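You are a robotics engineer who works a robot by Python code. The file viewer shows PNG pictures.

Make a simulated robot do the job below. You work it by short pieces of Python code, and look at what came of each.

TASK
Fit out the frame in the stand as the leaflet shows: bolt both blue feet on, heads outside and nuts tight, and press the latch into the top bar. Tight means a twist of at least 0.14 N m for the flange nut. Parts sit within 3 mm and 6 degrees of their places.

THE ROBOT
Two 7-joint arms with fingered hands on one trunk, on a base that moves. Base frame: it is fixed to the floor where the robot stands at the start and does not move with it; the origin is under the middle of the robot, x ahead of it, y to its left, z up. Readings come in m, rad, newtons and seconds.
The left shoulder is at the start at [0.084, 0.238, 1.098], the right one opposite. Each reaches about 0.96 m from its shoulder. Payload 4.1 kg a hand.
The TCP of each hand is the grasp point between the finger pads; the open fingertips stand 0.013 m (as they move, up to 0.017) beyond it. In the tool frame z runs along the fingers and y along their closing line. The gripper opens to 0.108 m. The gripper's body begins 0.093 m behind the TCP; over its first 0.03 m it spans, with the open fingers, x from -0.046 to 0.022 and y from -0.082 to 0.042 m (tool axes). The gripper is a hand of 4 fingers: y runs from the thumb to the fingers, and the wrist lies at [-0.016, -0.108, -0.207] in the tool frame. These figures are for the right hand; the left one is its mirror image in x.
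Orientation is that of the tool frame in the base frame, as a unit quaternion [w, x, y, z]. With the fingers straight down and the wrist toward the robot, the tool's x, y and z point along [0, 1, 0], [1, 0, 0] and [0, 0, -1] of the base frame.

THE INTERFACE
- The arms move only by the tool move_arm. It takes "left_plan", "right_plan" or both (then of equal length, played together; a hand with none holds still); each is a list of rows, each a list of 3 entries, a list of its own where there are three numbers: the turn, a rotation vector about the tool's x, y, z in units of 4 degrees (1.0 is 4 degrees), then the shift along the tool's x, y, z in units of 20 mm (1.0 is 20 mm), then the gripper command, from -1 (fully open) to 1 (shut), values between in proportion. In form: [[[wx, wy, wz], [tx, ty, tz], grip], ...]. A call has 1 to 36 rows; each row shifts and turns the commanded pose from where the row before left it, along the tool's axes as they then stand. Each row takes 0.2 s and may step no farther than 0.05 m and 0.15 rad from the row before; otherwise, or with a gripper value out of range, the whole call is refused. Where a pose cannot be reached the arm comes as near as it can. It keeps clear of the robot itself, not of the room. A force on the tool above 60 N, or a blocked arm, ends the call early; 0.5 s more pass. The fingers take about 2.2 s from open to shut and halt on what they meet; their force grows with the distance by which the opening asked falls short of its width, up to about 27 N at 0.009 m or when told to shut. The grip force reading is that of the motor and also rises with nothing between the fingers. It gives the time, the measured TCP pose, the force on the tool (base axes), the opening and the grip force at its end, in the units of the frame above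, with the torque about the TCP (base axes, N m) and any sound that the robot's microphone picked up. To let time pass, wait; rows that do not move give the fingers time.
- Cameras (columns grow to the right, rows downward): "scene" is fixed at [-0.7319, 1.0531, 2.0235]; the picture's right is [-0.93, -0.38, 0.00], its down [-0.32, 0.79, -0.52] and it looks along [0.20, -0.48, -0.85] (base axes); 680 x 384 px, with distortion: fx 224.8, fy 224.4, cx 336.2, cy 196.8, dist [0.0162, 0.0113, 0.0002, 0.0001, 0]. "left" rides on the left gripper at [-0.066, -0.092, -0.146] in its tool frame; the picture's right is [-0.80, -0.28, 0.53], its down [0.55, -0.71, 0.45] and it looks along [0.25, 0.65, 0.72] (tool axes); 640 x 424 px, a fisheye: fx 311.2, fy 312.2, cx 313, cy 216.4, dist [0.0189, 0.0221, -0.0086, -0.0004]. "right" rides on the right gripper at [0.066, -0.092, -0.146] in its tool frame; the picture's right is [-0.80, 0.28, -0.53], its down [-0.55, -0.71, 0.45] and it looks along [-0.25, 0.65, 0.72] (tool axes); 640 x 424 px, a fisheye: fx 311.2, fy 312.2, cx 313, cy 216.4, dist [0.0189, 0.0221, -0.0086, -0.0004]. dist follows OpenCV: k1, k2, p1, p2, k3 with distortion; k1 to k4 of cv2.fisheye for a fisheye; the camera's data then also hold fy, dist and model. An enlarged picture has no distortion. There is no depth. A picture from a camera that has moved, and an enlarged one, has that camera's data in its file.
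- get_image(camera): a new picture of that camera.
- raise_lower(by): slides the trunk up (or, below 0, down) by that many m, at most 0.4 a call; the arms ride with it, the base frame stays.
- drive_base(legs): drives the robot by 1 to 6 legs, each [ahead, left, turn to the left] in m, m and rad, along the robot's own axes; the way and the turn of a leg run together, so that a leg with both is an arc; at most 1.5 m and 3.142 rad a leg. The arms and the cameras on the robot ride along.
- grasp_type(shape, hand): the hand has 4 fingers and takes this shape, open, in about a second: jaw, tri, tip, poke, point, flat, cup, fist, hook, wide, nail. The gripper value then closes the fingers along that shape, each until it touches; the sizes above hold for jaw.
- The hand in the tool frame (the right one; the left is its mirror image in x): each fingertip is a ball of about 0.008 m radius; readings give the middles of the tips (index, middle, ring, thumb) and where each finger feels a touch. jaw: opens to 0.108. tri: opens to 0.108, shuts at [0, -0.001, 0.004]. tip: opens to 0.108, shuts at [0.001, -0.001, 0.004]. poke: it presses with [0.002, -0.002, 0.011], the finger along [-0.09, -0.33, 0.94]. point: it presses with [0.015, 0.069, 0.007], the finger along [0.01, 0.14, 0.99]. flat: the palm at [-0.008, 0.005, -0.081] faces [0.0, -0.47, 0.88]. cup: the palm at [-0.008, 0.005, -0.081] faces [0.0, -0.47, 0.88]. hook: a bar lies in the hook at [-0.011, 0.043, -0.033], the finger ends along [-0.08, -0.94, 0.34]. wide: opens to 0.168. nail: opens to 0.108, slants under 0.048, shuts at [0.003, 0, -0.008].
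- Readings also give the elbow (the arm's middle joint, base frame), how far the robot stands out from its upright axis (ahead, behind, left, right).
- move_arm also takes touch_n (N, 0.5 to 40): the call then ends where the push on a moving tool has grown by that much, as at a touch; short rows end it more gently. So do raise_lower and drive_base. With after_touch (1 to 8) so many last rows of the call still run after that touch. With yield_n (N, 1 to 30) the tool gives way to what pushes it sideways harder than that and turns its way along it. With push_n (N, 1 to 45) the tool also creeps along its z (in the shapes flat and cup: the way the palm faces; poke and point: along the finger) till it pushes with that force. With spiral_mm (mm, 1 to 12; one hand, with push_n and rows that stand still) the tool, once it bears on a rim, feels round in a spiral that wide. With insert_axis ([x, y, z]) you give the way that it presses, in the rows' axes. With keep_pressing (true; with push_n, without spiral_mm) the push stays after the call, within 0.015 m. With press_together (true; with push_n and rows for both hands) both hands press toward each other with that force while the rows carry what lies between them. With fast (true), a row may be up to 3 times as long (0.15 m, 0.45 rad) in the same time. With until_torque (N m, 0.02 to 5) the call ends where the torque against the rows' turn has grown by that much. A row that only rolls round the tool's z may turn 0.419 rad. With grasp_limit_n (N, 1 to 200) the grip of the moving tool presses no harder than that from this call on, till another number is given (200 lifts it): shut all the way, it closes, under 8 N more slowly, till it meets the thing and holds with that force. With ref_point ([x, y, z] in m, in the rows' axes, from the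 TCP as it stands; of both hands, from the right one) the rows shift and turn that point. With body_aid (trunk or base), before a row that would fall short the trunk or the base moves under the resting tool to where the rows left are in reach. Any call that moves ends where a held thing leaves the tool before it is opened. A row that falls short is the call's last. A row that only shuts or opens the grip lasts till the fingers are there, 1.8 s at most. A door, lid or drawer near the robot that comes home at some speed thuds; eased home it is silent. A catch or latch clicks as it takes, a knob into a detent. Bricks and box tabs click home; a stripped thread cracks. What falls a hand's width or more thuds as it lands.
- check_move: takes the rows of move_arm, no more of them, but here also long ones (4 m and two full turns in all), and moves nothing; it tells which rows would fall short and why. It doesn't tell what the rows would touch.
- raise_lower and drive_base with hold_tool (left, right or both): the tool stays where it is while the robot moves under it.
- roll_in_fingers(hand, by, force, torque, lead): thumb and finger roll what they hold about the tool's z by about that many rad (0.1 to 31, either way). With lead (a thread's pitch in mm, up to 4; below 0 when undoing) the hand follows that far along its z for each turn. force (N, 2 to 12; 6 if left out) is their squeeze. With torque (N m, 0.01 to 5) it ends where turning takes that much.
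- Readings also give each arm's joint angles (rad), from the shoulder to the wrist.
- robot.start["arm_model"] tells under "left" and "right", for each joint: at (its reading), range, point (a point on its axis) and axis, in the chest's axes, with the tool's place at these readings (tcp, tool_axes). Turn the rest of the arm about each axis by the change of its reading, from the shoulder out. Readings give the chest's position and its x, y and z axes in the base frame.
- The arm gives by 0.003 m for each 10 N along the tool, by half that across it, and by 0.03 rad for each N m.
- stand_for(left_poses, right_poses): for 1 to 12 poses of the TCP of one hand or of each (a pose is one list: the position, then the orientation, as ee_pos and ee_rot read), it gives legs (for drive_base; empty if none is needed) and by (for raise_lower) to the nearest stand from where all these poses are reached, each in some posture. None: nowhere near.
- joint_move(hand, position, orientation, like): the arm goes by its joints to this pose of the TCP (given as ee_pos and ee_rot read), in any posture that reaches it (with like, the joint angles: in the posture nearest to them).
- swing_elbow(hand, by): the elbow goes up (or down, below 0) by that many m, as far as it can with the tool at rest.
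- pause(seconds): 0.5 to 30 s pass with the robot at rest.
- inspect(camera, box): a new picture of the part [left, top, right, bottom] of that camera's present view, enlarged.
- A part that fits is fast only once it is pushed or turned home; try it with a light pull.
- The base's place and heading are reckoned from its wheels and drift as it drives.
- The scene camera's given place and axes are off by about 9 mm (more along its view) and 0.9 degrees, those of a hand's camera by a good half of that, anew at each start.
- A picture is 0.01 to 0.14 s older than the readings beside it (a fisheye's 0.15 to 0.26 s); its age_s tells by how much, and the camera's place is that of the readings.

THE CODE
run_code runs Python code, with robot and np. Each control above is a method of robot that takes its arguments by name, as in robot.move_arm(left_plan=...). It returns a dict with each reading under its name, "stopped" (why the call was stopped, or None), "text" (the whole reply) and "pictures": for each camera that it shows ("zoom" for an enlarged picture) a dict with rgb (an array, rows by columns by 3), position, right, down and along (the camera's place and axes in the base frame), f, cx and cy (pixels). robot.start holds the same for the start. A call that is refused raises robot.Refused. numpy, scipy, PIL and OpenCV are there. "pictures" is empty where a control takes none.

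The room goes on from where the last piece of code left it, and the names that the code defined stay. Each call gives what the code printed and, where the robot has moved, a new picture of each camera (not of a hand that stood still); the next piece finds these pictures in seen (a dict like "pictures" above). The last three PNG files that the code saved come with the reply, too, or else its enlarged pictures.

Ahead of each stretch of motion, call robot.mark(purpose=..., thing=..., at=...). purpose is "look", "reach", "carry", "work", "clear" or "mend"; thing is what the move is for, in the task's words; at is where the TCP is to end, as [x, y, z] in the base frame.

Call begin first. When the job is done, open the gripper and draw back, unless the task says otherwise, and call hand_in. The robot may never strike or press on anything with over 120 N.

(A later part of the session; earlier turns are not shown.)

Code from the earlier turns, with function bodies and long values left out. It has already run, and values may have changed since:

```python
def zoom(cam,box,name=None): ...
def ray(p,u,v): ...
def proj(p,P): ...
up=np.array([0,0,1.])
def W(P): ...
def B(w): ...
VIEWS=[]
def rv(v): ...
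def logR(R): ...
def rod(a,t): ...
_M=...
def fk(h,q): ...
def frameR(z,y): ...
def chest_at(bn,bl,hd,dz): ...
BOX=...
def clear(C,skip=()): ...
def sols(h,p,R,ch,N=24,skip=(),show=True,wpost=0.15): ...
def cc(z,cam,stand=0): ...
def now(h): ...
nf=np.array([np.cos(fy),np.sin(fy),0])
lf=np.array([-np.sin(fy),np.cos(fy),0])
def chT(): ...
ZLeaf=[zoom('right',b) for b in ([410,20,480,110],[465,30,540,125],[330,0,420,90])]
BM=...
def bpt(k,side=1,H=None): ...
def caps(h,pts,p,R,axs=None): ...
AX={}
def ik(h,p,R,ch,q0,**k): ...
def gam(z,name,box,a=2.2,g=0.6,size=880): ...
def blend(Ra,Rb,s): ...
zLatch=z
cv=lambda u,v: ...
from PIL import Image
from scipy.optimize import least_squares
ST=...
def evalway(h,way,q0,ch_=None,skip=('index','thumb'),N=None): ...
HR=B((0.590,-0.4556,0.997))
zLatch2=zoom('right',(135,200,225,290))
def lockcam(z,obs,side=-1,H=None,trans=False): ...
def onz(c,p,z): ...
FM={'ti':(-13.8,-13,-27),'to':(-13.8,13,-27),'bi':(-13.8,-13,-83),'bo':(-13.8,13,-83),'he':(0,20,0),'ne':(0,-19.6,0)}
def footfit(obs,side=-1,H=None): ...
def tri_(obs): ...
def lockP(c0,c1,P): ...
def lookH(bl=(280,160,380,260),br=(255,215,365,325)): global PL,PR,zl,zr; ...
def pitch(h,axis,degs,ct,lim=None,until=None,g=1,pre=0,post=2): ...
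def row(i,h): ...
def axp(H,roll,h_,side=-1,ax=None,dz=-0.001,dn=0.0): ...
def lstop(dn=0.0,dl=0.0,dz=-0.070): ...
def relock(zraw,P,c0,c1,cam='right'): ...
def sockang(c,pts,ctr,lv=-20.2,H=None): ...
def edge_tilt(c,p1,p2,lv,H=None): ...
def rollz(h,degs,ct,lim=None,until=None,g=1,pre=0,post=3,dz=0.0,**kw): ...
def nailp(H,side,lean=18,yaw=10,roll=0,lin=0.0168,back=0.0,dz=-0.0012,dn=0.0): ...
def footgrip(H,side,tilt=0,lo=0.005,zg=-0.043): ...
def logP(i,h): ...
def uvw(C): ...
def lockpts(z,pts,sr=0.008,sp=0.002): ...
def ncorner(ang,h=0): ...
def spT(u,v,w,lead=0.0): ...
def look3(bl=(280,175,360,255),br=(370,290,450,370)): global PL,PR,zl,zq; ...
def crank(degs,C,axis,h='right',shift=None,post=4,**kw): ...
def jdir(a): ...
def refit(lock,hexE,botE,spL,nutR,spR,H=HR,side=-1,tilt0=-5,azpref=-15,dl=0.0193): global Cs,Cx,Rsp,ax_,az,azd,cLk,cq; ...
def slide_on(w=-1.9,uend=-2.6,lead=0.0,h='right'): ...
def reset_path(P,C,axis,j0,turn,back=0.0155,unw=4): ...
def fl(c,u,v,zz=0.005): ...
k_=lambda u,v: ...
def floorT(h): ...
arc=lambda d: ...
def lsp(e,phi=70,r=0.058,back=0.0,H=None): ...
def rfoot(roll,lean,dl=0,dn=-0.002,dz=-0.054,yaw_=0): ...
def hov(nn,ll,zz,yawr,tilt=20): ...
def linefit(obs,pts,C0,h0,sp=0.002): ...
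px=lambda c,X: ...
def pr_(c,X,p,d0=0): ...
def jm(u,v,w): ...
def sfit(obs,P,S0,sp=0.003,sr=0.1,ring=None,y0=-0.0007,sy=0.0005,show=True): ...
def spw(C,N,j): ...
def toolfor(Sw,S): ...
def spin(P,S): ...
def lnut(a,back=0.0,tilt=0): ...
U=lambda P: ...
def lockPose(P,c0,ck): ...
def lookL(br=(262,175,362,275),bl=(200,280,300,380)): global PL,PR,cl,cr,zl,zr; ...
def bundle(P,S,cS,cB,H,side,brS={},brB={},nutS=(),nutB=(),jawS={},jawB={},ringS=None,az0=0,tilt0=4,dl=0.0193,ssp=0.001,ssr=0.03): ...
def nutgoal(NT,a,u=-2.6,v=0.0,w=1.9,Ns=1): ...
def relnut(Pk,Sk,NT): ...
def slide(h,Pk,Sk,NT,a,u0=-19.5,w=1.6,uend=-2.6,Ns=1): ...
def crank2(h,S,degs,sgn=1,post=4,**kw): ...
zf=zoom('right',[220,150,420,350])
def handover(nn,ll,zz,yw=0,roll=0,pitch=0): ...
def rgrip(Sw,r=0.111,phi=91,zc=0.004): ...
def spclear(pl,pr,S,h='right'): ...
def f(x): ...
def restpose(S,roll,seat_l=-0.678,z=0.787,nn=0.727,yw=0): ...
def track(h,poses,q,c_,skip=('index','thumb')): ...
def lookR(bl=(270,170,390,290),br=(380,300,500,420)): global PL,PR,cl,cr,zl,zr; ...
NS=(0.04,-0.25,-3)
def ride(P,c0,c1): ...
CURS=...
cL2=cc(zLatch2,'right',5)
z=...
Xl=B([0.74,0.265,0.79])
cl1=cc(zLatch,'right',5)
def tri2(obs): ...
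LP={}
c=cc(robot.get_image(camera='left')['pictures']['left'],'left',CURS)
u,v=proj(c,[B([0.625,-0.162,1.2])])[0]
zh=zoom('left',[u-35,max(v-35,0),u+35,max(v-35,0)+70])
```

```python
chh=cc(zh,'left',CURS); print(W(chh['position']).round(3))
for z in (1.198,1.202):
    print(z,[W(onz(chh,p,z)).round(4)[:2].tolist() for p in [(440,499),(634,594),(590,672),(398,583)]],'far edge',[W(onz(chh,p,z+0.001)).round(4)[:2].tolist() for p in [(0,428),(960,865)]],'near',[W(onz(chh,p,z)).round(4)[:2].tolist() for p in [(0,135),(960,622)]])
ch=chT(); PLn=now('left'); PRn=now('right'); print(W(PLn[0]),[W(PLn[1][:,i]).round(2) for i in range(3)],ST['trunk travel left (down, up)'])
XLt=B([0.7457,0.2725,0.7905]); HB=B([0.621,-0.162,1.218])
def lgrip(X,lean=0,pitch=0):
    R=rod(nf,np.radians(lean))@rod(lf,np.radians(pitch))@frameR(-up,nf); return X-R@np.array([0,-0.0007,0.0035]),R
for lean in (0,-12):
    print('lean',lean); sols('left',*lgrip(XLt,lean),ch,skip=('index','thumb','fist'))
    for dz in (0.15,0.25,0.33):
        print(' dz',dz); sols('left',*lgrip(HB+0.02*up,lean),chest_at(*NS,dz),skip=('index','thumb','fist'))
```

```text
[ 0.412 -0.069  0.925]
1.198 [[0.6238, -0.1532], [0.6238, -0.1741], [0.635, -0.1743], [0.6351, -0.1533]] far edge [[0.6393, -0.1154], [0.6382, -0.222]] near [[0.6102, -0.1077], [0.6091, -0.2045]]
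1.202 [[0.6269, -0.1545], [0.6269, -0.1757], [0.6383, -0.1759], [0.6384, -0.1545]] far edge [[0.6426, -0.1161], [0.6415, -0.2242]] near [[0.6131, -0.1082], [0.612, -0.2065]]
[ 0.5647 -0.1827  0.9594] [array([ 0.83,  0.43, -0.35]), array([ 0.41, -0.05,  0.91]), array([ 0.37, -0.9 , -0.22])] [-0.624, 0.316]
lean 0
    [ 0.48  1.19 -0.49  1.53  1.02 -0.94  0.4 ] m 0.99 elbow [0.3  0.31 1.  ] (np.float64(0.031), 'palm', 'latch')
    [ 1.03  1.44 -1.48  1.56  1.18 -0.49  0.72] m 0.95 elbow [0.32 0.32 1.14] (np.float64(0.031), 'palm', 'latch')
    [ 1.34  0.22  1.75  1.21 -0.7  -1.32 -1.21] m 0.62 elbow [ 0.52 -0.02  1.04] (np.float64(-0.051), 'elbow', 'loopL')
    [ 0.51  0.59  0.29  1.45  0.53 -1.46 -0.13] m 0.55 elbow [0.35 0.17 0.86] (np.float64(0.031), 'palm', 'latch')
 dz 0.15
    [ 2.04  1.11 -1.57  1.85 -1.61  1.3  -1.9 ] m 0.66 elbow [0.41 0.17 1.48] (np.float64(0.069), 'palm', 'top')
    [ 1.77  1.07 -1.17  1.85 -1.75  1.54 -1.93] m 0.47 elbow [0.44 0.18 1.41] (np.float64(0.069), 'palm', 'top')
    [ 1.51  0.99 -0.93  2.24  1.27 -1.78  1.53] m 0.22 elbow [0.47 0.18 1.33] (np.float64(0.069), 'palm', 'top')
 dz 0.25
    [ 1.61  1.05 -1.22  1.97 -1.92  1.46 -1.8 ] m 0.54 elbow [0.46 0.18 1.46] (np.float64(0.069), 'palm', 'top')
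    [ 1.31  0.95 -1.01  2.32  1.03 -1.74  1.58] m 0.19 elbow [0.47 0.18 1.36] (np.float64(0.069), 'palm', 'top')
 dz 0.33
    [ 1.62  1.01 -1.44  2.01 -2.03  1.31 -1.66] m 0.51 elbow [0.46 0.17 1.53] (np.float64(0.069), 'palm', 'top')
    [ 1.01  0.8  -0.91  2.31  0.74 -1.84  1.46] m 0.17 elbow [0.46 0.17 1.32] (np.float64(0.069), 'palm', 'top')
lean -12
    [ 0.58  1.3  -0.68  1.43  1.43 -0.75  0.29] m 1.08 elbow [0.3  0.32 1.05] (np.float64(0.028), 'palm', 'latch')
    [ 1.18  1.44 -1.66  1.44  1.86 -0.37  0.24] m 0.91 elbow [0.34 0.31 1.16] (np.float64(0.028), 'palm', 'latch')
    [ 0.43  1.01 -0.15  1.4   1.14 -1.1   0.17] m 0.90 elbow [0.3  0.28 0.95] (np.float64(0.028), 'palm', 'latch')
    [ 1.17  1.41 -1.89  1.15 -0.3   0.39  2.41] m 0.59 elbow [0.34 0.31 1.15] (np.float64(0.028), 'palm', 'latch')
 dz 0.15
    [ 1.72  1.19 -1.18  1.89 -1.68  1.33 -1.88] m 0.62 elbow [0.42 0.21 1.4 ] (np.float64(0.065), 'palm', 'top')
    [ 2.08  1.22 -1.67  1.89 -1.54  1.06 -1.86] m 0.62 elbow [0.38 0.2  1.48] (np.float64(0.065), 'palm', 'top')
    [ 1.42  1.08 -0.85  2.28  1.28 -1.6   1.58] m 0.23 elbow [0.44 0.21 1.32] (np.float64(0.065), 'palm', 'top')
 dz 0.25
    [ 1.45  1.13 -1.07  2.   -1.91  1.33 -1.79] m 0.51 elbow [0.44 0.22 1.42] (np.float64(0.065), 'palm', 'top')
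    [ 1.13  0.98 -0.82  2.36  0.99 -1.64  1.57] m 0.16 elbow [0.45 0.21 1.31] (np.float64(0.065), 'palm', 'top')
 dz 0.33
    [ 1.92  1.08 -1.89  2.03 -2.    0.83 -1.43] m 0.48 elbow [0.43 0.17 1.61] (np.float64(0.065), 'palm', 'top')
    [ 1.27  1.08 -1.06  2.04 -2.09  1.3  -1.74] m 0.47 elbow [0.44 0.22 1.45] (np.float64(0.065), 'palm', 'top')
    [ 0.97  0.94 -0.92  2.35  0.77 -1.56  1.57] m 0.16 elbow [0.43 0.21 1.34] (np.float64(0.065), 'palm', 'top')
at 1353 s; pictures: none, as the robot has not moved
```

```python
HB=B([0.6294,-0.1637,1.217]); DZ=0.19; c_up=chest_at(*NS,0.02+DZ)
camp=np.array([0.066,-0.092,-0.146]); camA=np.array([[-0.80,0.28,-0.53],[-0.55,-0.71,0.45],[-0.25,0.65,0.72]]).T
def seen_at(P,X):
    q=camA.T@(P[1].T@(X-P[0])-camp); r=np.hypot(q[0],q[1]); th=np.arctan2(r,q[2]); return np.array([313+311*th*q[0]/r,216+311*th*q[1]/r]),np.linalg.norm(q)
qR=np.array(ST['right_joint angles']); out=[]
for yw in (0,20,40,60):
  for pt in (-50,-35,-20):
    for rl_ in (0,20,-20):
      R=rod(up,np.radians(yw))@rod(lf,np.radians(pt))@rod(up,np.radians(rl_))@frameR(-up,nf)
      for p in ([0.50,-0.40,1.20],[0.52,-0.46,1.22],[0.53,-0.52,1.22],[0.48,-0.34,1.20]):
        P=(B(p),R); uv,dist=seen_at(P,HB)
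        if not(60<uv[0]<290 and 60<uv[1]<380): continue
        q,e,pts=ik('right',*P,c_up,np.array([0.6,0.9,-0.7,2.0,0.8,-0.7,0.5]),it=60,wpost=0.05); rng=_M['right']['rng']; mg=np.minimum(q-rng[:,0],rng[:,1]-q).min()
        if e<0.003: out.append((round(mg,2),yw,pt,rl_,p,uv.round(0).tolist(),round(dist,2),W(P[0]+R@camp).round(2).tolist(),q.round(2).tolist(),clear(caps('right',pts,*P))))
out.sort(key=lambda t:-t[0])
for o in out[:12]: print(o)
```

```text
(np.float64(0.4), 60, -50, 20, [0.53, -0.52, 1.22], [264.0, 204.0], np.float64(0.54), [0.41, -0.66, 1.23], [0.62, 1.69, -0.98, 2.11, 0.29, 0.72, 0.78], (np.float64(0.117), 'index', 'cR'))
(np.float64(0.24), 60, -50, 20, [0.52, -0.46, 1.22], [277.0, 221.0], np.float64(0.49), [0.4, -0.6, 1.23], [0.73, 1.64, -1.07, 2.27, 0.37, 0.51, 0.69], (np.float64(0.098), 'index', 'cR'))
(np.float64(0.23), 60, -50, 0, [0.53, -0.52, 1.22], [219.0, 185.0], np.float64(0.53), [0.39, -0.63, 1.24], [0.4, 1.74, -0.78, 2.29, 0.66, 0.49, 0.71], (np.float64(0.115), 'index', 'cR'))
(np.float64(0.18), 60, -35, 0, [0.53, -0.52, 1.22], [251.0, 138.0], np.float64(0.52), [0.39, -0.62, 1.29], [0.2, 1.46, 0.04, 2.33, 2.09, -0.61, -0.44], (np.float64(0.108), 'index', 'cR'))
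(np.float64(0.18), 60, -20, 0, [0.53, -0.52, 1.22], [283.0, 92.0], np.float64(0.51), [0.4, -0.6, 1.33], [0.54, 1.58, -0.26, 2.34, 1.98, -0.74, -0.23], (np.float64(0.101), 'index', 'cR'))
(np.float64(0.12), 40, -50, 20, [0.53, -0.52, 1.22], [216.0, 148.0], np.float64(0.52), [0.37, -0.61, 1.23], [-0.05, 1.6, -0.24, 2.39, 0.61, 0.18, 0.5], (np.float64(0.114), 'index', 'cR'))
(np.float64(0.1), 40, -20, 20, [0.53, -0.52, 1.22], [286.0, 80.0], np.float64(0.5), [0.39, -0.59, 1.32], [0.55, 1.64, -0.32, 2.42, 1.81, -0.66, -0.16], (np.float64(0.101), 'index', 'cR'))
(np.float64(0.1), 60, -50, -20, [0.53, -0.52, 1.22], [170.0, 178.0], np.float64(0.51), [0.37, -0.6, 1.26], [-0.06, 1.58, -0.19, 2.42, 0.92, 0.09, 0.74], (np.float64(0.114), 'index', 'cR'))
(np.float64(0.07), 60, -50, 0, [0.52, -0.46, 1.22], [238.0, 199.0], np.float64(0.48), [0.38, -0.57, 1.24], [0.39, 1.62, -0.67, 2.44, 0.83, 0.22, 0.54], (np.float64(0.094), 'index', 'cR'))
(np.float64(0.06), 40, -35, 20, [0.53, -0.52, 1.22], [252.0, 115.0], np.float64(0.51), [0.38, -0.61, 1.28], [0.25, 1.77, -0.19, 2.45, 2.02, -0.23, -0.49], (np.float64(0.108), 'index', 'cR'))
(np.float64(0.05), 60, -35, -20, [0.53, -0.52, 1.22], [189.0, 122.0], np.float64(0.5), [0.38, -0.59, 1.3], [0.1, 1.69, -0.12, 2.47, 1.48, -0.24, 0.38], (np.float64(0.107), 'index', 'cR'))
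(np.float64(0.05), 60, -20, -20, [0.53, -0.52, 1.22], [212.0, 67.0], np.float64(0.48), [0.39, -0.57, 1.34], [0.44, 1.62, -0.25, 2.47, 1.52, -0.67, 0.42], (np.float64(0.1), 'index', 'cR'))
at 1353 s; pictures: none, as the robot has not moved
```

```python
out=[]
for yw in (10,-10,-25,-40):
  for pt in (15,30,45):
      R=rod(up,np.radians(yw))@rod(nf,np.radians(-pt))@frameR(lf,up)
      for p in ([0.53,-0.33,1.24],[0.53,-0.40,1.22],[0.54,-0.46,1.20],[0.52,-0.28,1.24],[0.53,-0.40,1.28]):
        P=(B(p),R); uv,dist=seen_at(P,HB)
        if not(60<uv[0]<300 and 30<uv[1]<390): continue
        q,e,pts=ik('right',*P,c_up,np.array([0.6,1.0,-0.7,2.0,1.8,-0.7,-0.6]),it=60,wpost=0.05); rng=_M['right']['rng']; mg=np.minimum(q-rng[:,0],rng[:,1]-q).min()
        if e<0.003: out.append((round(mg,2),yw,pt,p,uv.round(0).tolist(),round(dist,2),W(P[0]+R@camp).round(2).tolist(),q.round(2).tolist(),clear(caps('right',pts,*P))))
out.sort(key=lambda t:-t[0])
for o in out[:14]: print(o)
Lg=lgrip(XLt); Lpre=(Lg[0]+0.055*up,Lg[1])
way=[PLn,(B([0.505,-0.08,0.915]),PLn[1]),(B([0.505,0.08,0.885]),blend(PLn[1],Lg[1],0.15)),(B([0.60,0.22,0.875]),blend(PLn[1],Lg[1],0.65)),Lpre]
pl=evalway('left',way,ST['left_joint angles'],skip=())
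```

```text
(np.float64(0.44), -10, 30, [0.54, -0.46, 1.2], [274.0, 249.0], np.float64(0.49), [0.44, -0.62, 1.19], [0.29, 0.92, 0.03, 2.06, 2.42, -0.95, -0.96], (np.float64(0.068), 'fist', 'cR'))
(np.float64(0.38), -10, 15, [0.53, -0.4, 1.22], [265.0, 312.0], np.float64(0.44), [0.44, -0.55, 1.17], [0.26, 0.72, 0.01, 2.13, 2.44, -0.82, -1.03], (np.float64(0.059), 'fist', 'cR'))
(np.float64(0.32), -10, 15, [0.53, -0.4, 1.28], [245.0, 351.0], np.float64(0.43), [0.44, -0.55, 1.23], [0.34, 0.77, 0.05, 2.19, 2.41, -0.74, -0.87], (np.float64(0.087), 'thumb', 'top'))
(np.float64(0.31), -10, 15, [0.54, -0.46, 1.2], [248.0, 293.0], np.float64(0.49), [0.45, -0.61, 1.15], [0.22, 0.74, 0.1, 1.98, 2.55, -1.0, -1.11], (np.float64(0.072), 'thumb', 'legR'))
(np.float64(0.31), -10, 30, [0.53, -0.4, 1.22], [287.0, 272.0], np.float64(0.44), [0.43, -0.56, 1.21], [0.36, 0.92, -0.07, 2.21, 2.3, -0.77, -0.82], (np.float64(0.063), 'fist', 'cR'))
(np.float64(0.31), -25, 15, [0.54, -0.46, 1.2], [204.0, 266.0], np.float64(0.48), [0.41, -0.58, 1.15], [0.08, 0.72, 0.14, 2.2, 2.35, -0.71, -1.05], (np.float64(0.076), 'index', 'cR'))
(np.float64(0.28), -10, 30, [0.53, -0.4, 1.28], [265.0, 308.0], np.float64(0.44), [0.43, -0.56, 1.27], [0.45, 0.97, -0.03, 2.24, 2.28, -0.74, -0.66], (np.float64(0.092), 'thumb', 'top'))
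(np.float64(0.27), -10, 15, [0.53, -0.33, 1.24], [284.0, 334.0], np.float64(0.37), [0.44, -0.48, 1.19], [0.36, 0.68, -0.15, 2.24, 2.26, -0.62, -0.91], (np.float64(0.059), 'palm', 'top'))
(np.float64(0.25), -10, 45, [0.53, -0.4, 1.28], [288.0, 267.0], np.float64(0.45), [0.43, -0.55, 1.32], [0.61, 1.12, -0.15, 2.26, 2.17, -0.8, -0.47], (np.float64(0.097), 'thumb', 'top'))
(np.float64(0.23), -25, 30, [0.54, -0.46, 1.2], [231.0, 221.0], np.float64(0.48), [0.41, -0.59, 1.19], [0.14, 0.97, 0.06, 2.29, 2.16, -0.62, -0.78], (np.float64(0.072), 'index', 'cR'))
(np.float64(0.17), -25, 45, [0.54, -0.46, 1.2], [260.0, 177.0], np.float64(0.48), [0.41, -0.58, 1.24], [0.27, 1.2, -0.08, 2.34, 1.98, -0.59, -0.49], (np.float64(0.067), 'index', 'cR'))
(np.float64(0.16), -25, 15, [0.53, -0.4, 1.22], [222.0, 288.0], np.float64(0.43), [0.4, -0.52, 1.17], [0.13, 0.74, -0.0, 2.35, 2.14, -0.5, -0.89], (np.float64(0.07), 'fist', 'cR'))
(np.float64(0.1), -40, 15, [0.54, -0.46, 1.2], [160.0, 234.0], np.float64(0.46), [0.38, -0.54, 1.15], [-0.04, 0.74, 0.07, 2.42, 1.95, -0.36, -0.84], (np.float64(0.078), 'index', 'cR'))
(np.float64(0.09), -25, 15, [0.53, -0.4, 1.28], [201.0, 327.0], np.float64(0.43), [0.4, -0.52, 1.23], [0.23, 0.85, -0.01, 2.42, 2.02, -0.38, -0.64], (np.float64(0.092), 'thumb', 'top'))
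left 20 err 0.061 margin 0.03 [ 1.75  1.46 -2.54  1.48 -0.05  0.12  2.2 ] clear (np.float64(0.034), 'fist', 'footL') 5 qend [ 1.76  1.38 -2.54  1.37 -0.12  0.18  2.35] elbow [0.36 0.27 1.25]
at 1353 s; pictures: none, as the robot has not moved
```

```python
import inspect as _i
from PIL import Image
for c in ('scene','left','right'):
    r=robot.get_image(camera=c); im=r['pictures'][c]['rgb']; Image.fromarray(im).resize((im.shape[1]*2,im.shape[0]*2)).save(f'/tmp/v_{c}.png')
print(r['text'])
```

```text
taken
at 1353 s; pictures: v_scene.png, v_left.png, v_right.png
```

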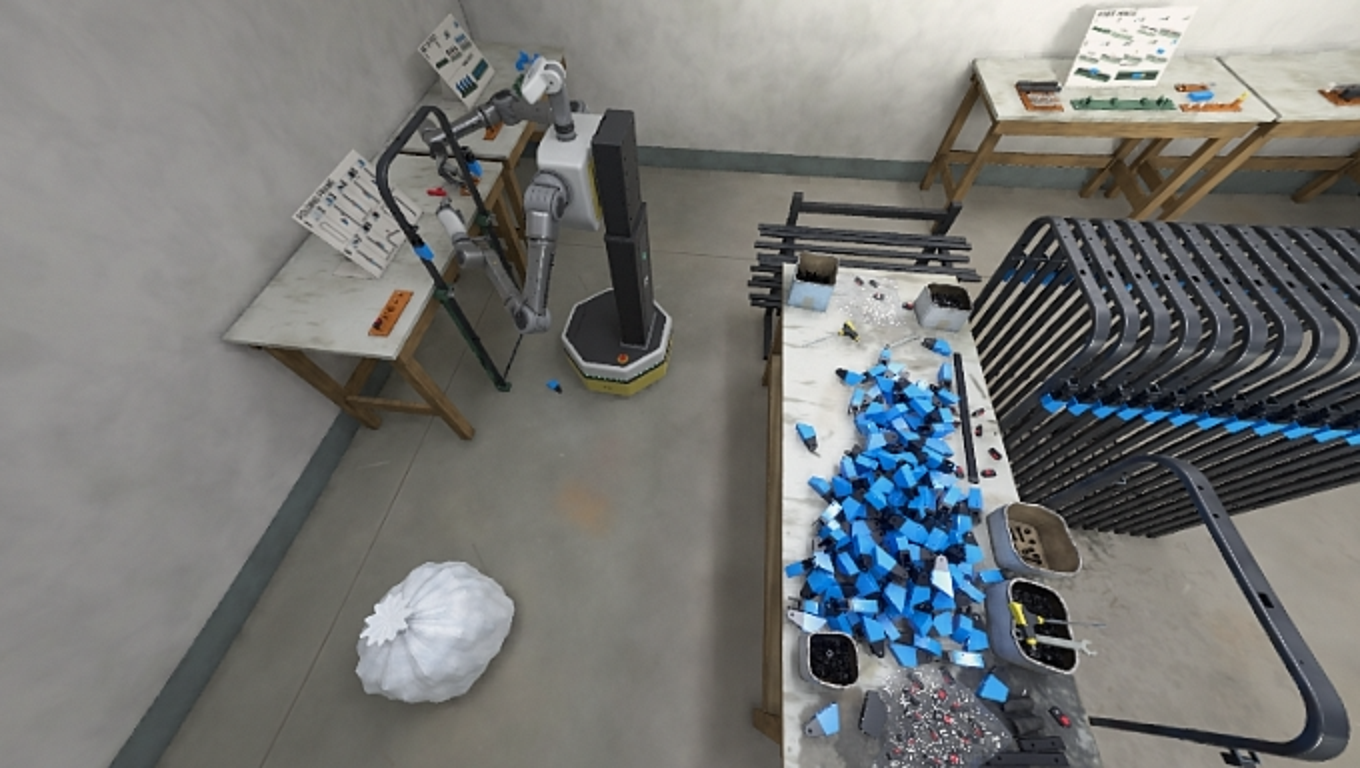

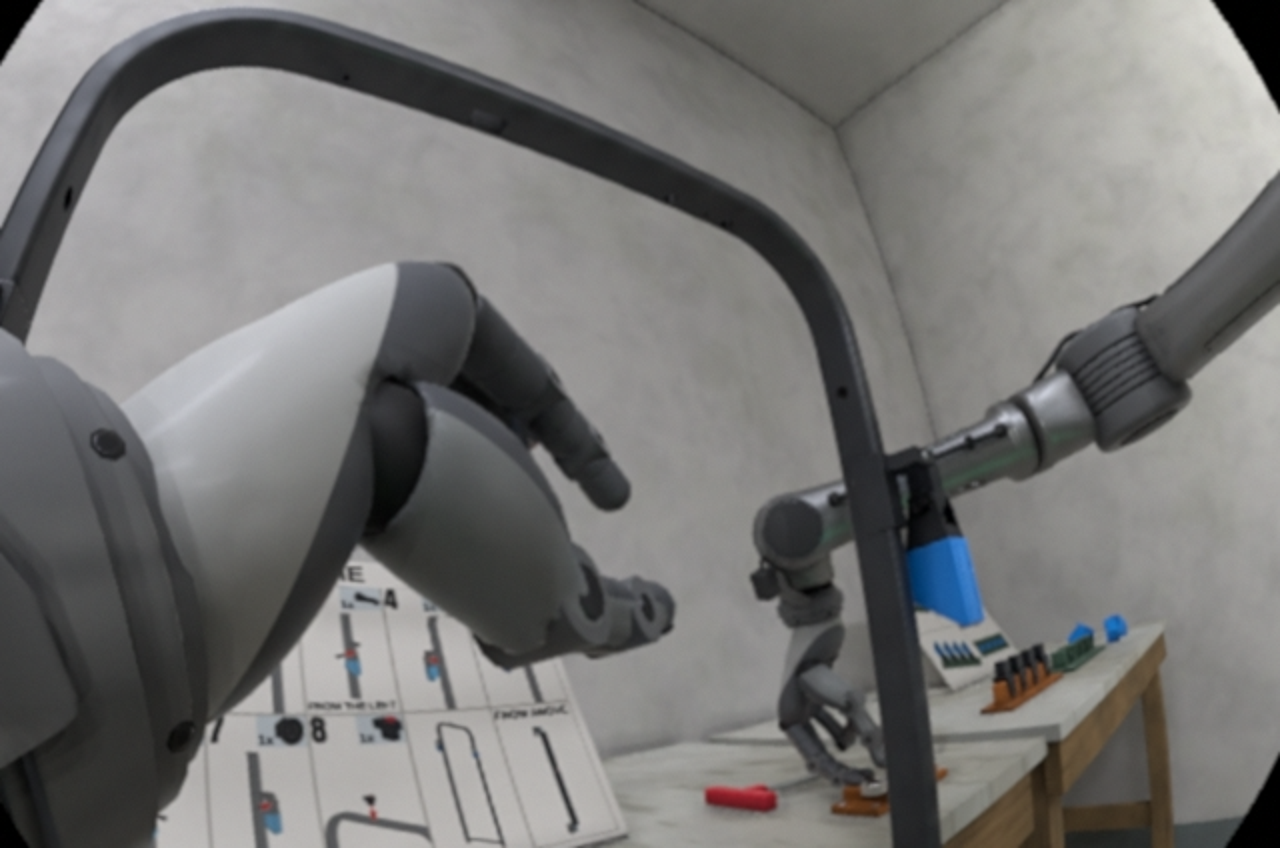

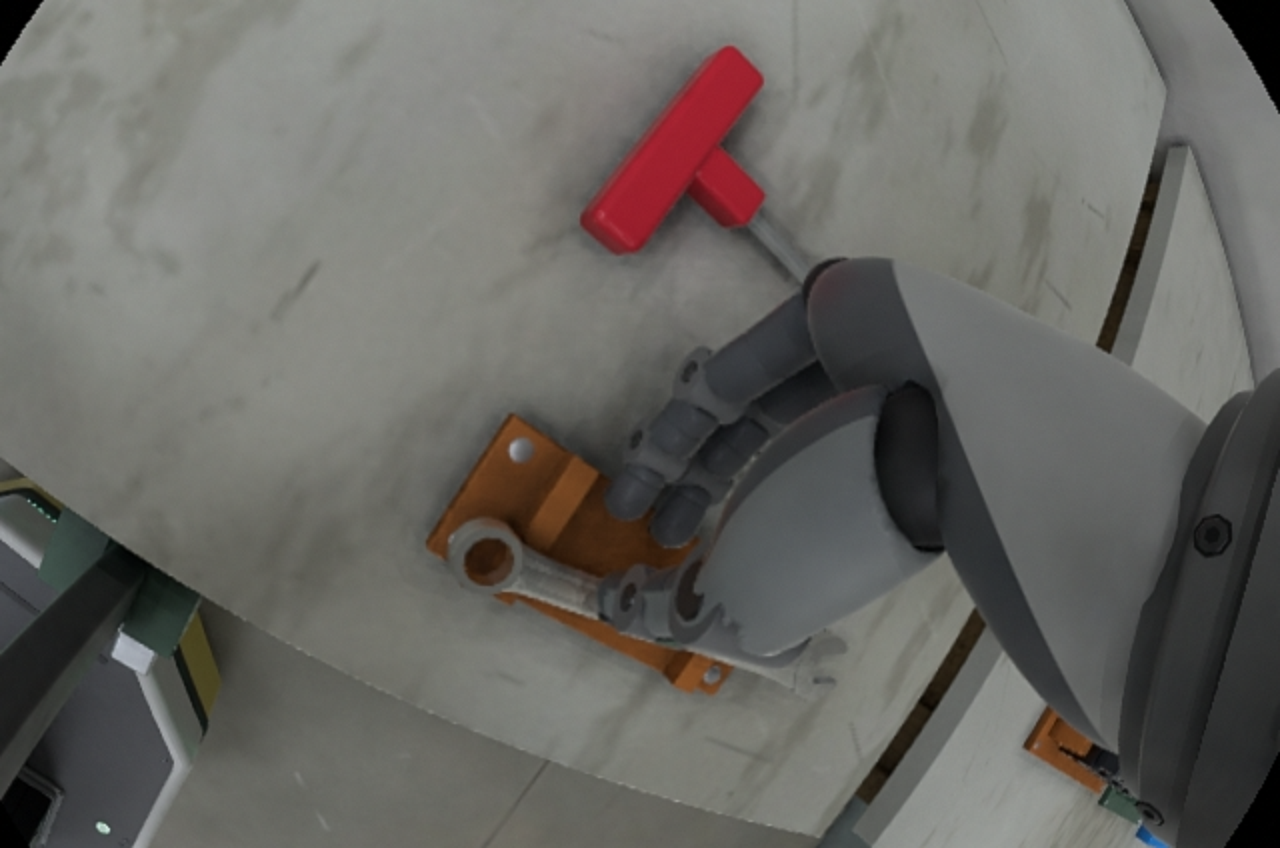

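```python
ch=chT()
qL=np.array(ST['left_joint angles']); qR=np.array(ST['right_joint angles'])
print(qL,qR, _M['left']['rng'].round(2))
PL=now('left'); PR=now('right')
print(W(PL[0]),W(PL[1][:,2]),W(PL[1][:,1]))
print(W(Lg[0]),W(Lpre[0]),W(Lg[1][:,2]),W(Lg[1][:,1]))
o=sols('left',*Lpre,ch,skip=('index','thumb'))
```

```text
[ 0.058  0.688 -0.517  2.204  0.108  0.166  0.946] [ 1.286  0.726 -1.333  1.164  1.393 -1.468  0.639] [[-1.15  2.97]
 [-0.4   2.57]
 [-2.57  2.57]
 [ 0.03  2.51]
 [-2.86  2.86]
 [-2.01  2.01]
 [-3.    3.  ]]
[ 0.5647 -0.1827  0.9594] [ 0.371  -0.903  -0.2166] [ 0.4128 -0.0486  0.9095]
[0.7464 0.2725 0.794 ] [0.7464 0.2725 0.849 ] [ 0.  0. -1.] [ 1.     -0.0075  0.    ]
    [ 0.65  1.38 -0.74  1.59  1.17 -0.86  0.5 ] m 0.92 elbow [0.3  0.33 1.08] (np.float64(0.068), 'fist', 'latch')
    [ 0.5   1.19 -0.37  1.57  1.04 -1.09  0.37] m 0.92 elbow [0.3  0.31 1.01] (np.float64(0.068), 'fist', 'latch')
    [ 0.5   0.78  0.13  1.52  0.71 -1.46  0.05] m 0.54 elbow [0.34 0.22 0.9 ] (np.float64(0.068), 'fist', 'latch')
    [ 1.16  0.2   1.31  1.31 -0.43 -1.58 -0.95] m 0.43 elbow [ 0.5  -0.01  0.99] (np.float64(-0.059), 'elbow', 'footL')
at 1353 s; pictures: none, as the robot has not moved
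```

```python
def jpose(h,q,c_):
    p,R,pts,axs=fk(h,q); AX[h]=(c_[1]@axs[5])*(1 if h=='left' else -1)
    return c_[0]+c_[1]@p,c_[1]@R,pts@c_[1].T+c_[0]
def bez(qs,s):
    qs=[np.array(q,float) for q in qs]
    while len(qs)>1: qs=[a+(b-a)*s for a,b in zip(qs[:-1],qs[1:])]
    return qs[0]
def jeval(h,qs,c_,N=16,show=True):
    out=[]
    for s in np.linspace(0,1,N):
        q=bez(qs,s); p,R,pts=jpose(h,q,c_); c=clear(caps(h,pts,p,R)); out.append((p,R,c,q))
        if show: print('%.2f'%s,W(p).round(3),W(R[:,2]).round(2),W(R[:,1]).round(2),'elb',W(pts[3]).round(2),c)
    return out
q1,e,pts=ik('left',*Lpre,ch,[0.5,1.19,-0.37,1.57,1.04,-1.09,0.37])
o=jeval('left',[qL,q1],ch)
```

```text
0.00 [ 0.56  -0.183  0.961] [ 0.37 -0.9  -0.22] [ 0.41 -0.05  0.91] elb [0.19 0.21 0.81] (np.float64(0.061), 'wrist', 'footL')
0.07 [ 0.593 -0.166  0.937] [ 0.41 -0.86 -0.31] [ 0.47 -0.09  0.88] elb [0.2  0.22 0.82] (np.float64(0.037), 'w2', 'footL')
0.13 [ 0.625 -0.146  0.914] [ 0.45 -0.8  -0.41] [ 0.53 -0.13  0.84] elb [0.21 0.23 0.83] (np.float64(0.011), 'w2', 'footL')
0.20 [ 0.654 -0.122  0.892] [ 0.47 -0.73 -0.5 ] [ 0.59 -0.16  0.79] elb [0.22 0.23 0.84] (np.float64(-0.015), 'w2', 'footL')
0.27 [ 0.68  -0.094  0.873] [ 0.48 -0.66 -0.58] [ 0.64 -0.19  0.74] elb [0.23 0.24 0.86] (np.float64(-0.039), 'w2', 'footL')
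0.33 [ 0.703 -0.064  0.855] [ 0.48 -0.58 -0.66] [ 0.7  -0.2   0.69] elb [0.24 0.25 0.87] (np.float64(-0.041), 'w2', 'footL')
0.40 [ 0.723 -0.031  0.841] [ 0.47 -0.5  -0.73] [ 0.75 -0.21  0.63] elb [0.25 0.26 0.88] (np.float64(-0.036), 'w2', 'footL')
0.47 [0.739 0.004 0.829] [ 0.44 -0.42 -0.79] [ 0.8  -0.21  0.56] elb [0.26 0.26 0.89] (np.float64(-0.016), 'cam', 'footL')
0.53 [0.752 0.04  0.821] [ 0.41 -0.34 -0.85] [ 0.85 -0.2   0.49] elb [0.26 0.27 0.91] (np.float64(-0.024), 'cam', 'footL')
0.60 [0.761 0.076 0.816] [ 0.37 -0.27 -0.89] [ 0.89 -0.18  0.42] elb [0.27 0.28 0.92] (np.float64(-0.016), 'cam', 'footL')
0.67 [0.767 0.112 0.814] [ 0.32 -0.2  -0.93] [ 0.92 -0.16  0.35] elb [0.28 0.28 0.93] (np.float64(0.006), 'cam', 'footL')
0.73 [0.769 0.148 0.816] [ 0.26 -0.14 -0.95] [ 0.95 -0.13  0.28] elb [0.28 0.29 0.95] (np.float64(0.029), 'cam', 'footL')
0.80 [0.768 0.182 0.82 ] [ 0.2  -0.09 -0.98] [ 0.97 -0.1   0.21] elb [0.29 0.29 0.96] (np.float64(0.038), 'thumb', 'sockB')
0.87 [0.764 0.215 0.827] [ 0.14 -0.05 -0.99] [ 0.99 -0.07  0.14] elb [0.29 0.3  0.98] (np.float64(0.031), 'thumb', 'latch')
0.93 [0.756 0.245 0.837] [ 0.07 -0.02 -1.  ] [ 1.   -0.04  0.07] elb [0.3  0.3  0.99] (np.float64(0.036), 'thumb', 'latch')
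1.00 [0.746 0.272 0.849] [ 0. -0. -1.] [ 1.   -0.01 -0.  ] elb [0.3  0.31 1.01] (np.float64(0.048), 'index', 'latch')
at 1353 s; pictures: none, as the robot has not moved
```

```python
from scipy.optimize import minimize
Wm=np.stack([nf,lf,up])
_BL=np.array([BOX[k][0] for k in BOX]); _BH=np.array([BOX[k][1] for k in BOX]); _BN=list(BOX)
def fclear(C,skipbox=()):
    m=np.array([k not in skipbox for k in _BN]); ds=[]
    for k,(a,b,r) in C.items():
        P=(a+(b-a)*np.linspace(0,1,8)[:,None])@Wm.T
        d=np.linalg.norm(np.maximum(0,np.maximum(_BL[None,m]-P[:,None],P[:,None]-_BH[None,m])),axis=2).min()-r; ds.append(d)
    return np.array(ds)
print(W(np.array([1.,2,3])),Wm@np.array([1.,2,3]))
def optway(h,q0,q1,c_,want=0.06,x0=None,N=20,skipbox=(),wend=0.04):
    rng=_M[h]['rng']
    def qs(x): return [q0,q0+(q1-q0)/3+x[:7],q0+2*(q1-q0)/3+x[7:],q1]
    def f(x):
        r=list(x*0.02); pp=None
        for s in np.linspace(0,1,N):
            q=bez(qs(x),s); p,R,pts=jpose(h,q,c_); d=fclear(caps(h,pts,p,R),skipbox)
            w_=min(want,wend+0.2*min(s,1-s))
            r+=list(np.maximum(0,w_-d)*8); r+=list(np.maximum(0,0.3-np.minimum(q-rng[:,0],rng[:,1]-q))*0.5)
            if pp is not None: r+=list((p-pp[0])*1.0)+list(logR(pp[1].T@R)*0.2)
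            pp=(p,R)
        return np.array(r)
    s=least_squares(f,np.zeros(14) if x0 is None else x0,max_nfev=40); return qs(s.x)
x0=np.r_[[-0.3,0.3,0,0.3,0,0,0],[-0.3,0.3,0,0.5,0,0,0]]
QS=optway('left',qL,q1,ch,x0=x0)
print(np.round(QS,2)); o=jeval('left',QS,ch)
```

```text
[1.463 1.691 3.   ] [1.4503 1.702  3.    ]
[[ 0.06  0.69 -0.52  2.2   0.11  0.17  0.95]
 [-0.87  0.7  -0.42  2.23  0.28  0.64  0.33]
 [-0.28  1.56  0.23  2.26  1.64 -0.45  0.44]
 [ 0.5   1.19 -0.37  1.57  1.05 -1.09  0.37]]
0.00 [ 0.56  -0.183  0.961] [ 0.37 -0.9  -0.22] [ 0.41 -0.05  0.91] elb [0.19 0.21 0.81] (np.float64(0.061), 'wrist', 'footL')
0.07 [ 0.535 -0.149  0.912] [ 0.42 -0.88 -0.24] [ 0.44 -0.03  0.9 ] elb [0.12 0.22 0.81] (np.float64(0.075), 'palm', 'footL')
0.13 [ 0.518 -0.112  0.875] [ 0.47 -0.84 -0.28] [ 0.49 -0.01  0.87] elb [0.08 0.23 0.83] (np.float64(0.065), 'palm', 'footL')
0.20 [ 0.51  -0.074  0.845] [ 0.5  -0.79 -0.34] [ 0.54 -0.01  0.84] elb [0.05 0.24 0.85] (np.float64(0.061), 'palm', 'footL')
0.27 [ 0.509 -0.035  0.823] [ 0.52 -0.74 -0.42] [ 0.6  -0.02  0.8 ] elb [0.03 0.26 0.87] (np.float64(0.062), 'fist', 'footL')
0.33 [0.516 0.002 0.806] [ 0.52 -0.69 -0.5 ] [ 0.66 -0.04  0.75] elb [0.03 0.28 0.89] (np.float64(0.063), 'palm', 'footL')
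0.40 [0.53  0.036 0.795] [ 0.49 -0.64 -0.59] [ 0.72 -0.07  0.69] elb [0.04 0.29 0.91] (np.float64(0.06), 'palm', 'footL')
0.47 [0.549 0.068 0.791] [ 0.46 -0.59 -0.67] [ 0.78 -0.09  0.62] elb [0.06 0.31 0.93] (np.float64(0.056), 'index', 'legL')
0.53 [0.572 0.098 0.793] [ 0.41 -0.53 -0.74] [ 0.83 -0.12  0.55] elb [0.08 0.32 0.95] (np.float64(0.064), 'index', 'legL')
0.60 [0.598 0.125 0.801] [ 0.36 -0.47 -0.8 ] [ 0.87 -0.14  0.47] elb [0.11 0.33 0.97] (np.float64(0.074), 'index', 'table')
0.67 [0.624 0.151 0.814] [ 0.31 -0.41 -0.86] [ 0.91 -0.15  0.4 ] elb [0.13 0.34 0.98] (np.float64(0.071), 'index', 'table')
0.73 [0.65  0.178 0.83 ] [ 0.26 -0.34 -0.9 ] [ 0.94 -0.14  0.32] elb [0.16 0.34 1.  ] (np.float64(0.074), 'fist', 'latch')
0.80 [0.675 0.204 0.845] [ 0.21 -0.27 -0.94] [ 0.96 -0.13  0.25] elb [0.19 0.34 1.01] (np.float64(0.067), 'index', 'latch')
0.87 [0.699 0.23  0.856] [ 0.15 -0.19 -0.97] [ 0.98 -0.1   0.17] elb [0.22 0.34 1.01] (np.float64(0.06), 'index', 'latch')
0.93 [0.722 0.254 0.858] [ 0.09 -0.11 -0.99] [ 0.99 -0.05  0.09] elb [0.26 0.33 1.01] (np.float64(0.059), 'index', 'latch')
1.00 [0.746 0.272 0.849] [ 0. -0. -1.] [ 1.   -0.01 -0.  ] elb [0.3  0.31 1.01] (np.float64(0.048), 'index', 'latch')
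at 1353 s; pictures: none, as the robot has not moved
```

```python
Wm=np.stack([W(e*1000.)/1000 for e in np.eye(3)],1); print(Wm)
zf=zoom('left',[415,210,535,330],'/tmp/a.png'); Image.fromarray(gam(zf['rgb'],0.55) if callable(gam) else zf['rgb']).save('/tmp/a.png')
zl=zoom('left',[130,340,300,424],'/tmp/b.png')
print(FM); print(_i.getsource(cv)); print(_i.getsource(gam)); print(zf['rgb'].shape)
```

```text
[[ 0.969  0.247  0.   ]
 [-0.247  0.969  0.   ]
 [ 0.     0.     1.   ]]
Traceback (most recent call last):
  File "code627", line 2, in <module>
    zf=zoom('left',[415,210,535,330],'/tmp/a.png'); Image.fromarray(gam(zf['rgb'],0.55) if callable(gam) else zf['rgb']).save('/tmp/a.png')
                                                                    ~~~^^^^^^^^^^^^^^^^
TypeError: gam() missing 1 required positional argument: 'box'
at 1353 s; pictures: a.png
```

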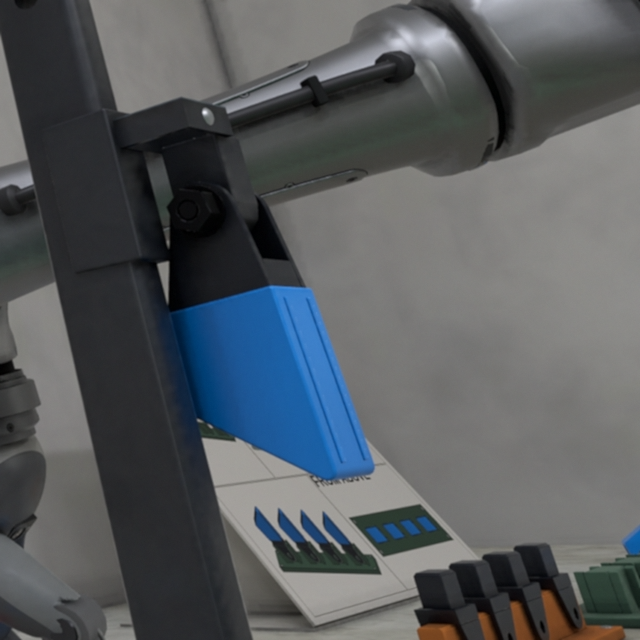

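```python
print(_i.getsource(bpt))
import cv2
zc=cc(zf,'left',CURS)
im=np.array(Image.fromarray((np.clip(zf['rgb']/255*1.6,0,1)**0.65*255).astype(np.uint8)).resize((960,960),Image.BICUBIC))
for k,(a,b,c) in FM.items():
    p=px(zc,HR+1e-3*(a*nf-b*lf+c*up)); print(k,p); cv2.circle(im,tuple(int(v) for v in p),3,(255,0,0),-1)
Image.fromarray(im).save('/tmp/a.png')
try: print(BP)
except Exception as e: print(e)
```

```text
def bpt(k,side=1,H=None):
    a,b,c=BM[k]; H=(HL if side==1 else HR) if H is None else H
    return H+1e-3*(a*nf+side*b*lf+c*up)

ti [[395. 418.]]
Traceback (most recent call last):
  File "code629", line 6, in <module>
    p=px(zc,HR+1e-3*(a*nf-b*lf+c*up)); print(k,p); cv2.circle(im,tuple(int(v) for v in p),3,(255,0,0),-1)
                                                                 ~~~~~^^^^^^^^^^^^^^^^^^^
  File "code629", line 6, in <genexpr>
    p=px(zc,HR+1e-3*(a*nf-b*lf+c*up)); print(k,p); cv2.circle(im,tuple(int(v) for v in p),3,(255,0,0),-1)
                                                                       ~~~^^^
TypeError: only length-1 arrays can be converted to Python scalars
at 1353 s; pictures: none, as the robot has not moved
```

```python
print(BM)
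def big(z,a=1.6,g=0.65): return np.array(Image.fromarray((np.clip(z['rgb']/255*a,0,1)**g*255).astype(np.uint8)).resize((960,960),Image.BICUBIC))
def dot(im,c,X,col=(255,0,0),lab=None):
    p=px(c,X).ravel(); cv2.circle(im,(int(p[0]),int(p[1])),3,col,-1)
    if lab: cv2.putText(im,lab,(int(p[0])+4,int(p[1])-4),cv2.FONT_HERSHEY_SIMPLEX,0.45,col,1)
    return p
im=big(zf)
for k,(a,b,c) in FM.items(): print(k,dot(im,zc,HR+1e-3*(a*nf-b*lf+c*up),lab=k))
for k in BM: print(k,dot(im,zc,bpt(k,-1),(255,255,0),k))
Image.fromarray(im).save('/tmp/a.png')
```

```text
{'hole': (0, 8.15, 0), 'a': (-11.4, -0.9, 31.6), 'c': (16.3, -1.0, 31.6), 'b': (-11.6, -29.2, 31.6), 'ab': (-11.6, -0.9, 22.3), 'bb': (-11.6, -29.2, 22.3), 'db': (12.8, -29.2, 22.3), 'kb': (9.1, 7.9, 23.3), 'kf': (-9.1, 7.9, 23.1), 'sh': (33, -14, -5.1), 'lh': (33, -14.4, -34.4), 'stb': (36.6, -14.8, 35.3), 'stfi': (12.8, -31.9, 35.3), 'stfo': (12.7, -14.5, 35.4), 'sbfi': (12.8, -31.9, -14.4), 'holei': (0, -8.15, 0), 'kfi': (-9.1, -7.9, 23.1)}
ti [395. 418.]
to [455. 422.]
bi [479. 709.]
bo [538. 700.]
he [371. 316.]
ne [279. 304.]
hole [344. 313.]
a [335. 157.]
c [218. 194.]
b [268. 141.]
ab [347. 197.]
bb [280. 183.]
db [174. 216.]
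kb [277. 224.]
kf [355. 201.]
sh [160. 363.]
lh [190. 493.]
stb [103. 199.]
stfi [153. 159.]
stfo [196. 167.]
sbfi [209. 381.]
holei [307. 308.]
kfi [319. 194.]
at 1353 s; pictures: a.png
```

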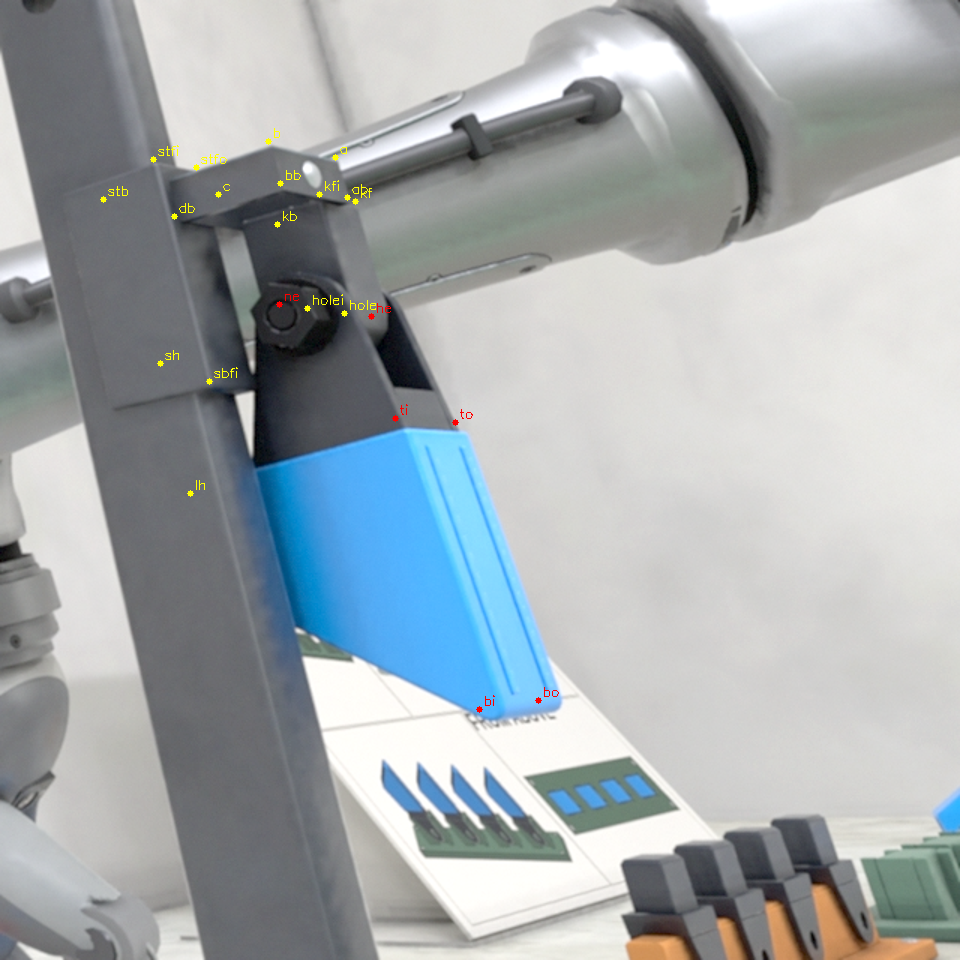

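```python
zc2=lockcam(zc,{'b':(277,147),'bb':(286,190),'stfi':(161,164),'sbfi':(217,390),'db':(181,221),'a':(340,162)},side=-1,H=HR)
footfit([(zc2,'ti',(404,428),1),(zc2,'to',(467,432),1),(zc2,'bi',(503,720),1.5),(zc2,'bo',(563,710),1.5),(zc2,'ne',(281,316),1.5)],side=-1,H=HR)
```

```text
res [0.26 0.33 0.28 0.57 0.23 0.51] rot [-0.03 -0.04  0.06] shift [0.6 0.5 1.2]
res [0.  0.1 0.2 0.1 0.2] shift [ 0.6  0.4 -1.4] tilt(+ to leg) -2.6 swing 0.2 yaw -1.3 head end [  0.1 -19.6  -1.4]
at 1353 s; pictures: none, as the robot has not moved
```

```python
DZ=0.19
Pup=(PR[0]+0.07*up-0.012*lf,PR[1])
qRu,e,pts=ik('right',*Pup,ch,qR); print(qRu.round(2),e,clear(caps('right',pts,*Pup)))
def seenR(P,X):
    cp=np.array([0.066,-0.092,-0.146]); A=np.array([[-0.80,0.28,-0.53],[-0.55,-0.71,0.45],[-0.25,0.65,0.72]])
    q=A@(P[1].T@(X-P[0])-cp); r=np.hypot(q[0],q[1]); th=np.arctan2(r,q[2]); return np.array([313+311*th*q[0]/r,216+311*th*q[1]/r]),np.linalg.norm(q),P[0]+P[1]@cp
res=[]
for yw in (20,35,50,65,80):
  for pt_ in (0,20,40):
    for pos in ([0.46,-0.42,0.96],[0.50,-0.40,0.96],[0.46,-0.50,0.98],[0.50,-0.36,0.98]):
        R=rod(up,np.radians(yw))@rod(lf,np.radians(-pt_))@frameR(-up,nf); P=(B(pos),R)
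        q,e,pts=ik('right',*P,ch,qRu,it=60,wpost=0.05); q,e,pts=ik('right',*P,ch,q,it=10)
        rng=_M['right']['rng']; m=np.minimum(q-rng[:,0],rng[:,1]-q).min()
        uv,d,cpos=seenR((P[0]+DZ*up,R),HB); c=clear(caps('right',pts,*P))
        if e<0.002 and 20<uv[0]<330 and 25<uv[1]<400: print(yw,pt_,pos,q.round(2),'m%.2f'%m,'dq%.2f'%np.abs(q-qRu).max(),uv.round(),round(d,2),W(cpos).round(2),c)
```

```text
[ 1.36  0.78 -1.3   1.19  1.45 -1.56  0.62] 1.3042160389155207e-08 (np.float64(0.069), 'wrist', 'legR')
50 40 [0.46, -0.5, 0.98] [-0.27  1.54 -0.16  2.45 -0.12  0.08  1.33] m0.06 dq1.64 [260. 131.] 0.53 [ 0.3  -0.58  1.22] (np.float64(0.097), 'fist', 'footR')
65 40 [0.5, -0.4, 0.96] [ 0.62  1.45 -0.99  2.48  0.64 -0.03  0.58] m0.03 dq1.53 [326. 162.] 0.44 [ 0.37 -0.52  1.2 ] (np.float64(0.033), 'fist', 'footR')
65 40 [0.46, -0.5, 0.98] [ 0.44  1.84 -0.96  2.44  0.54  0.42  0.68] m0.08 dq1.98 [306. 163.] 0.55 [ 0.33 -0.62  1.22] (np.float64(0.09), 'fist', 'footR')
at 1353 s; pictures: none, as the robot has not moved
```

```python
res=[]
for yw in (-30,-10,10):
  for dn in (20,40,60):
   for ro in (-30,0,30):
    for pos in ([0.52,-0.50,1.05],[0.52,-0.56,1.05],[0.54,-0.58,1.0],[0.50,-0.56,0.98]):
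        R=rod(up,np.radians(yw))@rod(nf,np.radians(-dn))@frameR(lf,up)@rod(np.array([0,0,1.]),np.radians(ro)); P=(B(pos),R)
        uv,d,cpos=seenR((P[0]+DZ*up,R),HB)
        if not(20<uv[0]<320 and 25<uv[1]<400): continue
        q,e,pts=ik('right',*P,ch,qRu,it=60,wpost=0.05); q,e,pts=ik('right',*P,ch,q,it=10)
        rng=_M['right']['rng']; m=np.minimum(q-rng[:,0],rng[:,1]-q).min()
        c=clear(caps('right',pts,*P))
        if e<0.002 and m>0.25: res.append((np.linalg.norm(logR(PR[1].T@R)),yw,dn,ro,pos,q.round(2),round(m,2),uv.round(),round(d,2),W(cpos).round(2),c))
res.sort(key=lambda t:t[0])
for t in res[:14]: print(t)
```

```text
(np.float64(1.4186618979119294), -10, 60, 30, [0.54, -0.58, 1.0], array([ 0.44,  1.69, -0.35,  2.12,  2.49, -0.63, -0.6 ]), np.float64(0.37), array([227.,  90.]), np.float64(0.56), array([ 0.42, -0.67,  1.29]), (np.float64(0.096), 'index', 'headR'))
(np.float64(1.5825362873477715), -30, 60, 0, [0.54, -0.58, 1.0], array([ 0.42,  1.73, -0.36,  2.14,  2.61, -0.57, -0.98]), np.float64(0.25), array([257.,  94.]), np.float64(0.56), array([ 0.41, -0.68,  1.27]), (np.float64(0.096), 'index', 'headR'))
(np.float64(1.625318588312375), 10, 60, 30, [0.52, -0.5, 1.05], array([ 0.66,  1.42, -0.28,  2.12,  2.38, -0.98, -0.45]), np.float64(0.4), array([315., 159.]), np.float64(0.52), array([ 0.44, -0.63,  1.34]), (np.float64(0.066), 'fist', 'legR'))
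(np.float64(1.625318588312375), 10, 60, 30, [0.52, -0.56, 1.05], array([ 0.59,  1.5 , -0.25,  1.98,  2.54, -1.09, -0.64]), np.float64(0.33), array([306., 147.]), np.float64(0.57), array([ 0.44, -0.69,  1.34]), (np.float64(0.106), 'index', 'footR'))
(np.float64(1.625318588312375), 10, 60, 30, [0.54, -0.58, 1.0], array([ 0.55,  1.43, -0.29,  1.9 ,  2.48, -1.13, -0.73]), np.float64(0.39), array([304., 116.]), np.float64(0.58), array([ 0.46, -0.71,  1.29]), (np.float64(0.094), 'index', 'headR'))
(np.float64(1.6771807827416425), -10, 40, 30, [0.52, -0.56, 1.05], array([ 0.06,  1.38,  0.2 ,  2.14,  2.52, -0.71, -0.51]), np.float64(0.35), array([213., 200.]), np.float64(0.58), array([ 0.39, -0.68,  1.3 ]), (np.float64(0.115), 'index', 'footR'))
(np.float64(1.6771807827416425), -10, 40, 30, [0.54, -0.58, 1.0], array([ 0.09,  1.32,  0.09,  2.03,  2.52, -0.77, -0.65]), np.float64(0.34), array([204., 170.]), np.float64(0.58), array([ 0.41, -0.7 ,  1.25]), (np.float64(0.105), 'index', 'headR'))
(np.float64(1.6771807827416425), -10, 40, 30, [0.5, -0.56, 0.98], array([-0.07,  1.32,  0.17,  2.16,  2.52, -0.7 , -0.67]), np.float64(0.34), array([230., 163.]), np.float64(0.58), array([ 0.37, -0.68,  1.23]), (np.float64(0.101), 'index', 'footR'))
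(np.float64(1.8170906230867068), -10, 60, 0, [0.52, -0.56, 1.05], array([ 0.53,  1.53, -0.2 ,  2.01,  2.59, -1.05, -0.95]), np.float64(0.27), array([317., 170.]), np.float64(0.58), array([ 0.43, -0.7 ,  1.32]), (np.float64(0.109), 'index', 'footR'))
(np.float64(1.8317086953687922), 10, 40, 30, [0.52, -0.5, 1.05], array([ 0.43,  1.24, -0.08,  2.02,  2.56, -0.99, -0.56]), np.float64(0.3), array([298., 220.]), np.float64(0.53), array([ 0.44, -0.66,  1.3 ]), (np.float64(0.072), 'index', 'loopR'))
(np.float64(1.8453425117952138), -30, 40, 0, [0.52, -0.56, 1.05], array([-0.03,  1.33,  0.3 ,  2.22,  2.47, -0.64, -0.86]), np.float64(0.29), array([210., 190.]), np.float64(0.57), array([ 0.38, -0.67,  1.26]), (np.float64(0.116), 'index', 'footR'))
(np.float64(1.8453425117952138), -30, 40, 0, [0.54, -0.58, 1.0], array([ 0.01,  1.2 ,  0.22,  2.12,  2.39, -0.75, -0.92]), np.float64(0.4), array([213., 159.]), np.float64(0.58), array([ 0.4 , -0.69,  1.21]), (np.float64(0.105), 'index', 'headR'))
(np.float64(1.8875730172936243), -30, 20, 30, [0.54, -0.58, 1.0], array([-0.18,  1.21, -0.18,  2.19,  0.48,  0.35,  1.12]), np.float64(0.33), array([115., 241.]), np.float64(0.56), array([ 0.37, -0.66,  1.2 ]), (np.float64(0.116), 'index', 'headR'))
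(np.float64(1.8875730172936243), -30, 20, 30, [0.5, -0.56, 0.98], array([-0.3 ,  1.1 , -0.13,  2.25,  0.25,  0.33,  1.23]), np.float64(0.26), array([140., 232.]), np.float64(0.56), array([ 0.33, -0.64,  1.18]), (np.float64(0.113), 'index', 'footR'))
at 1353 s; pictures: none, as the robot has not moved
```

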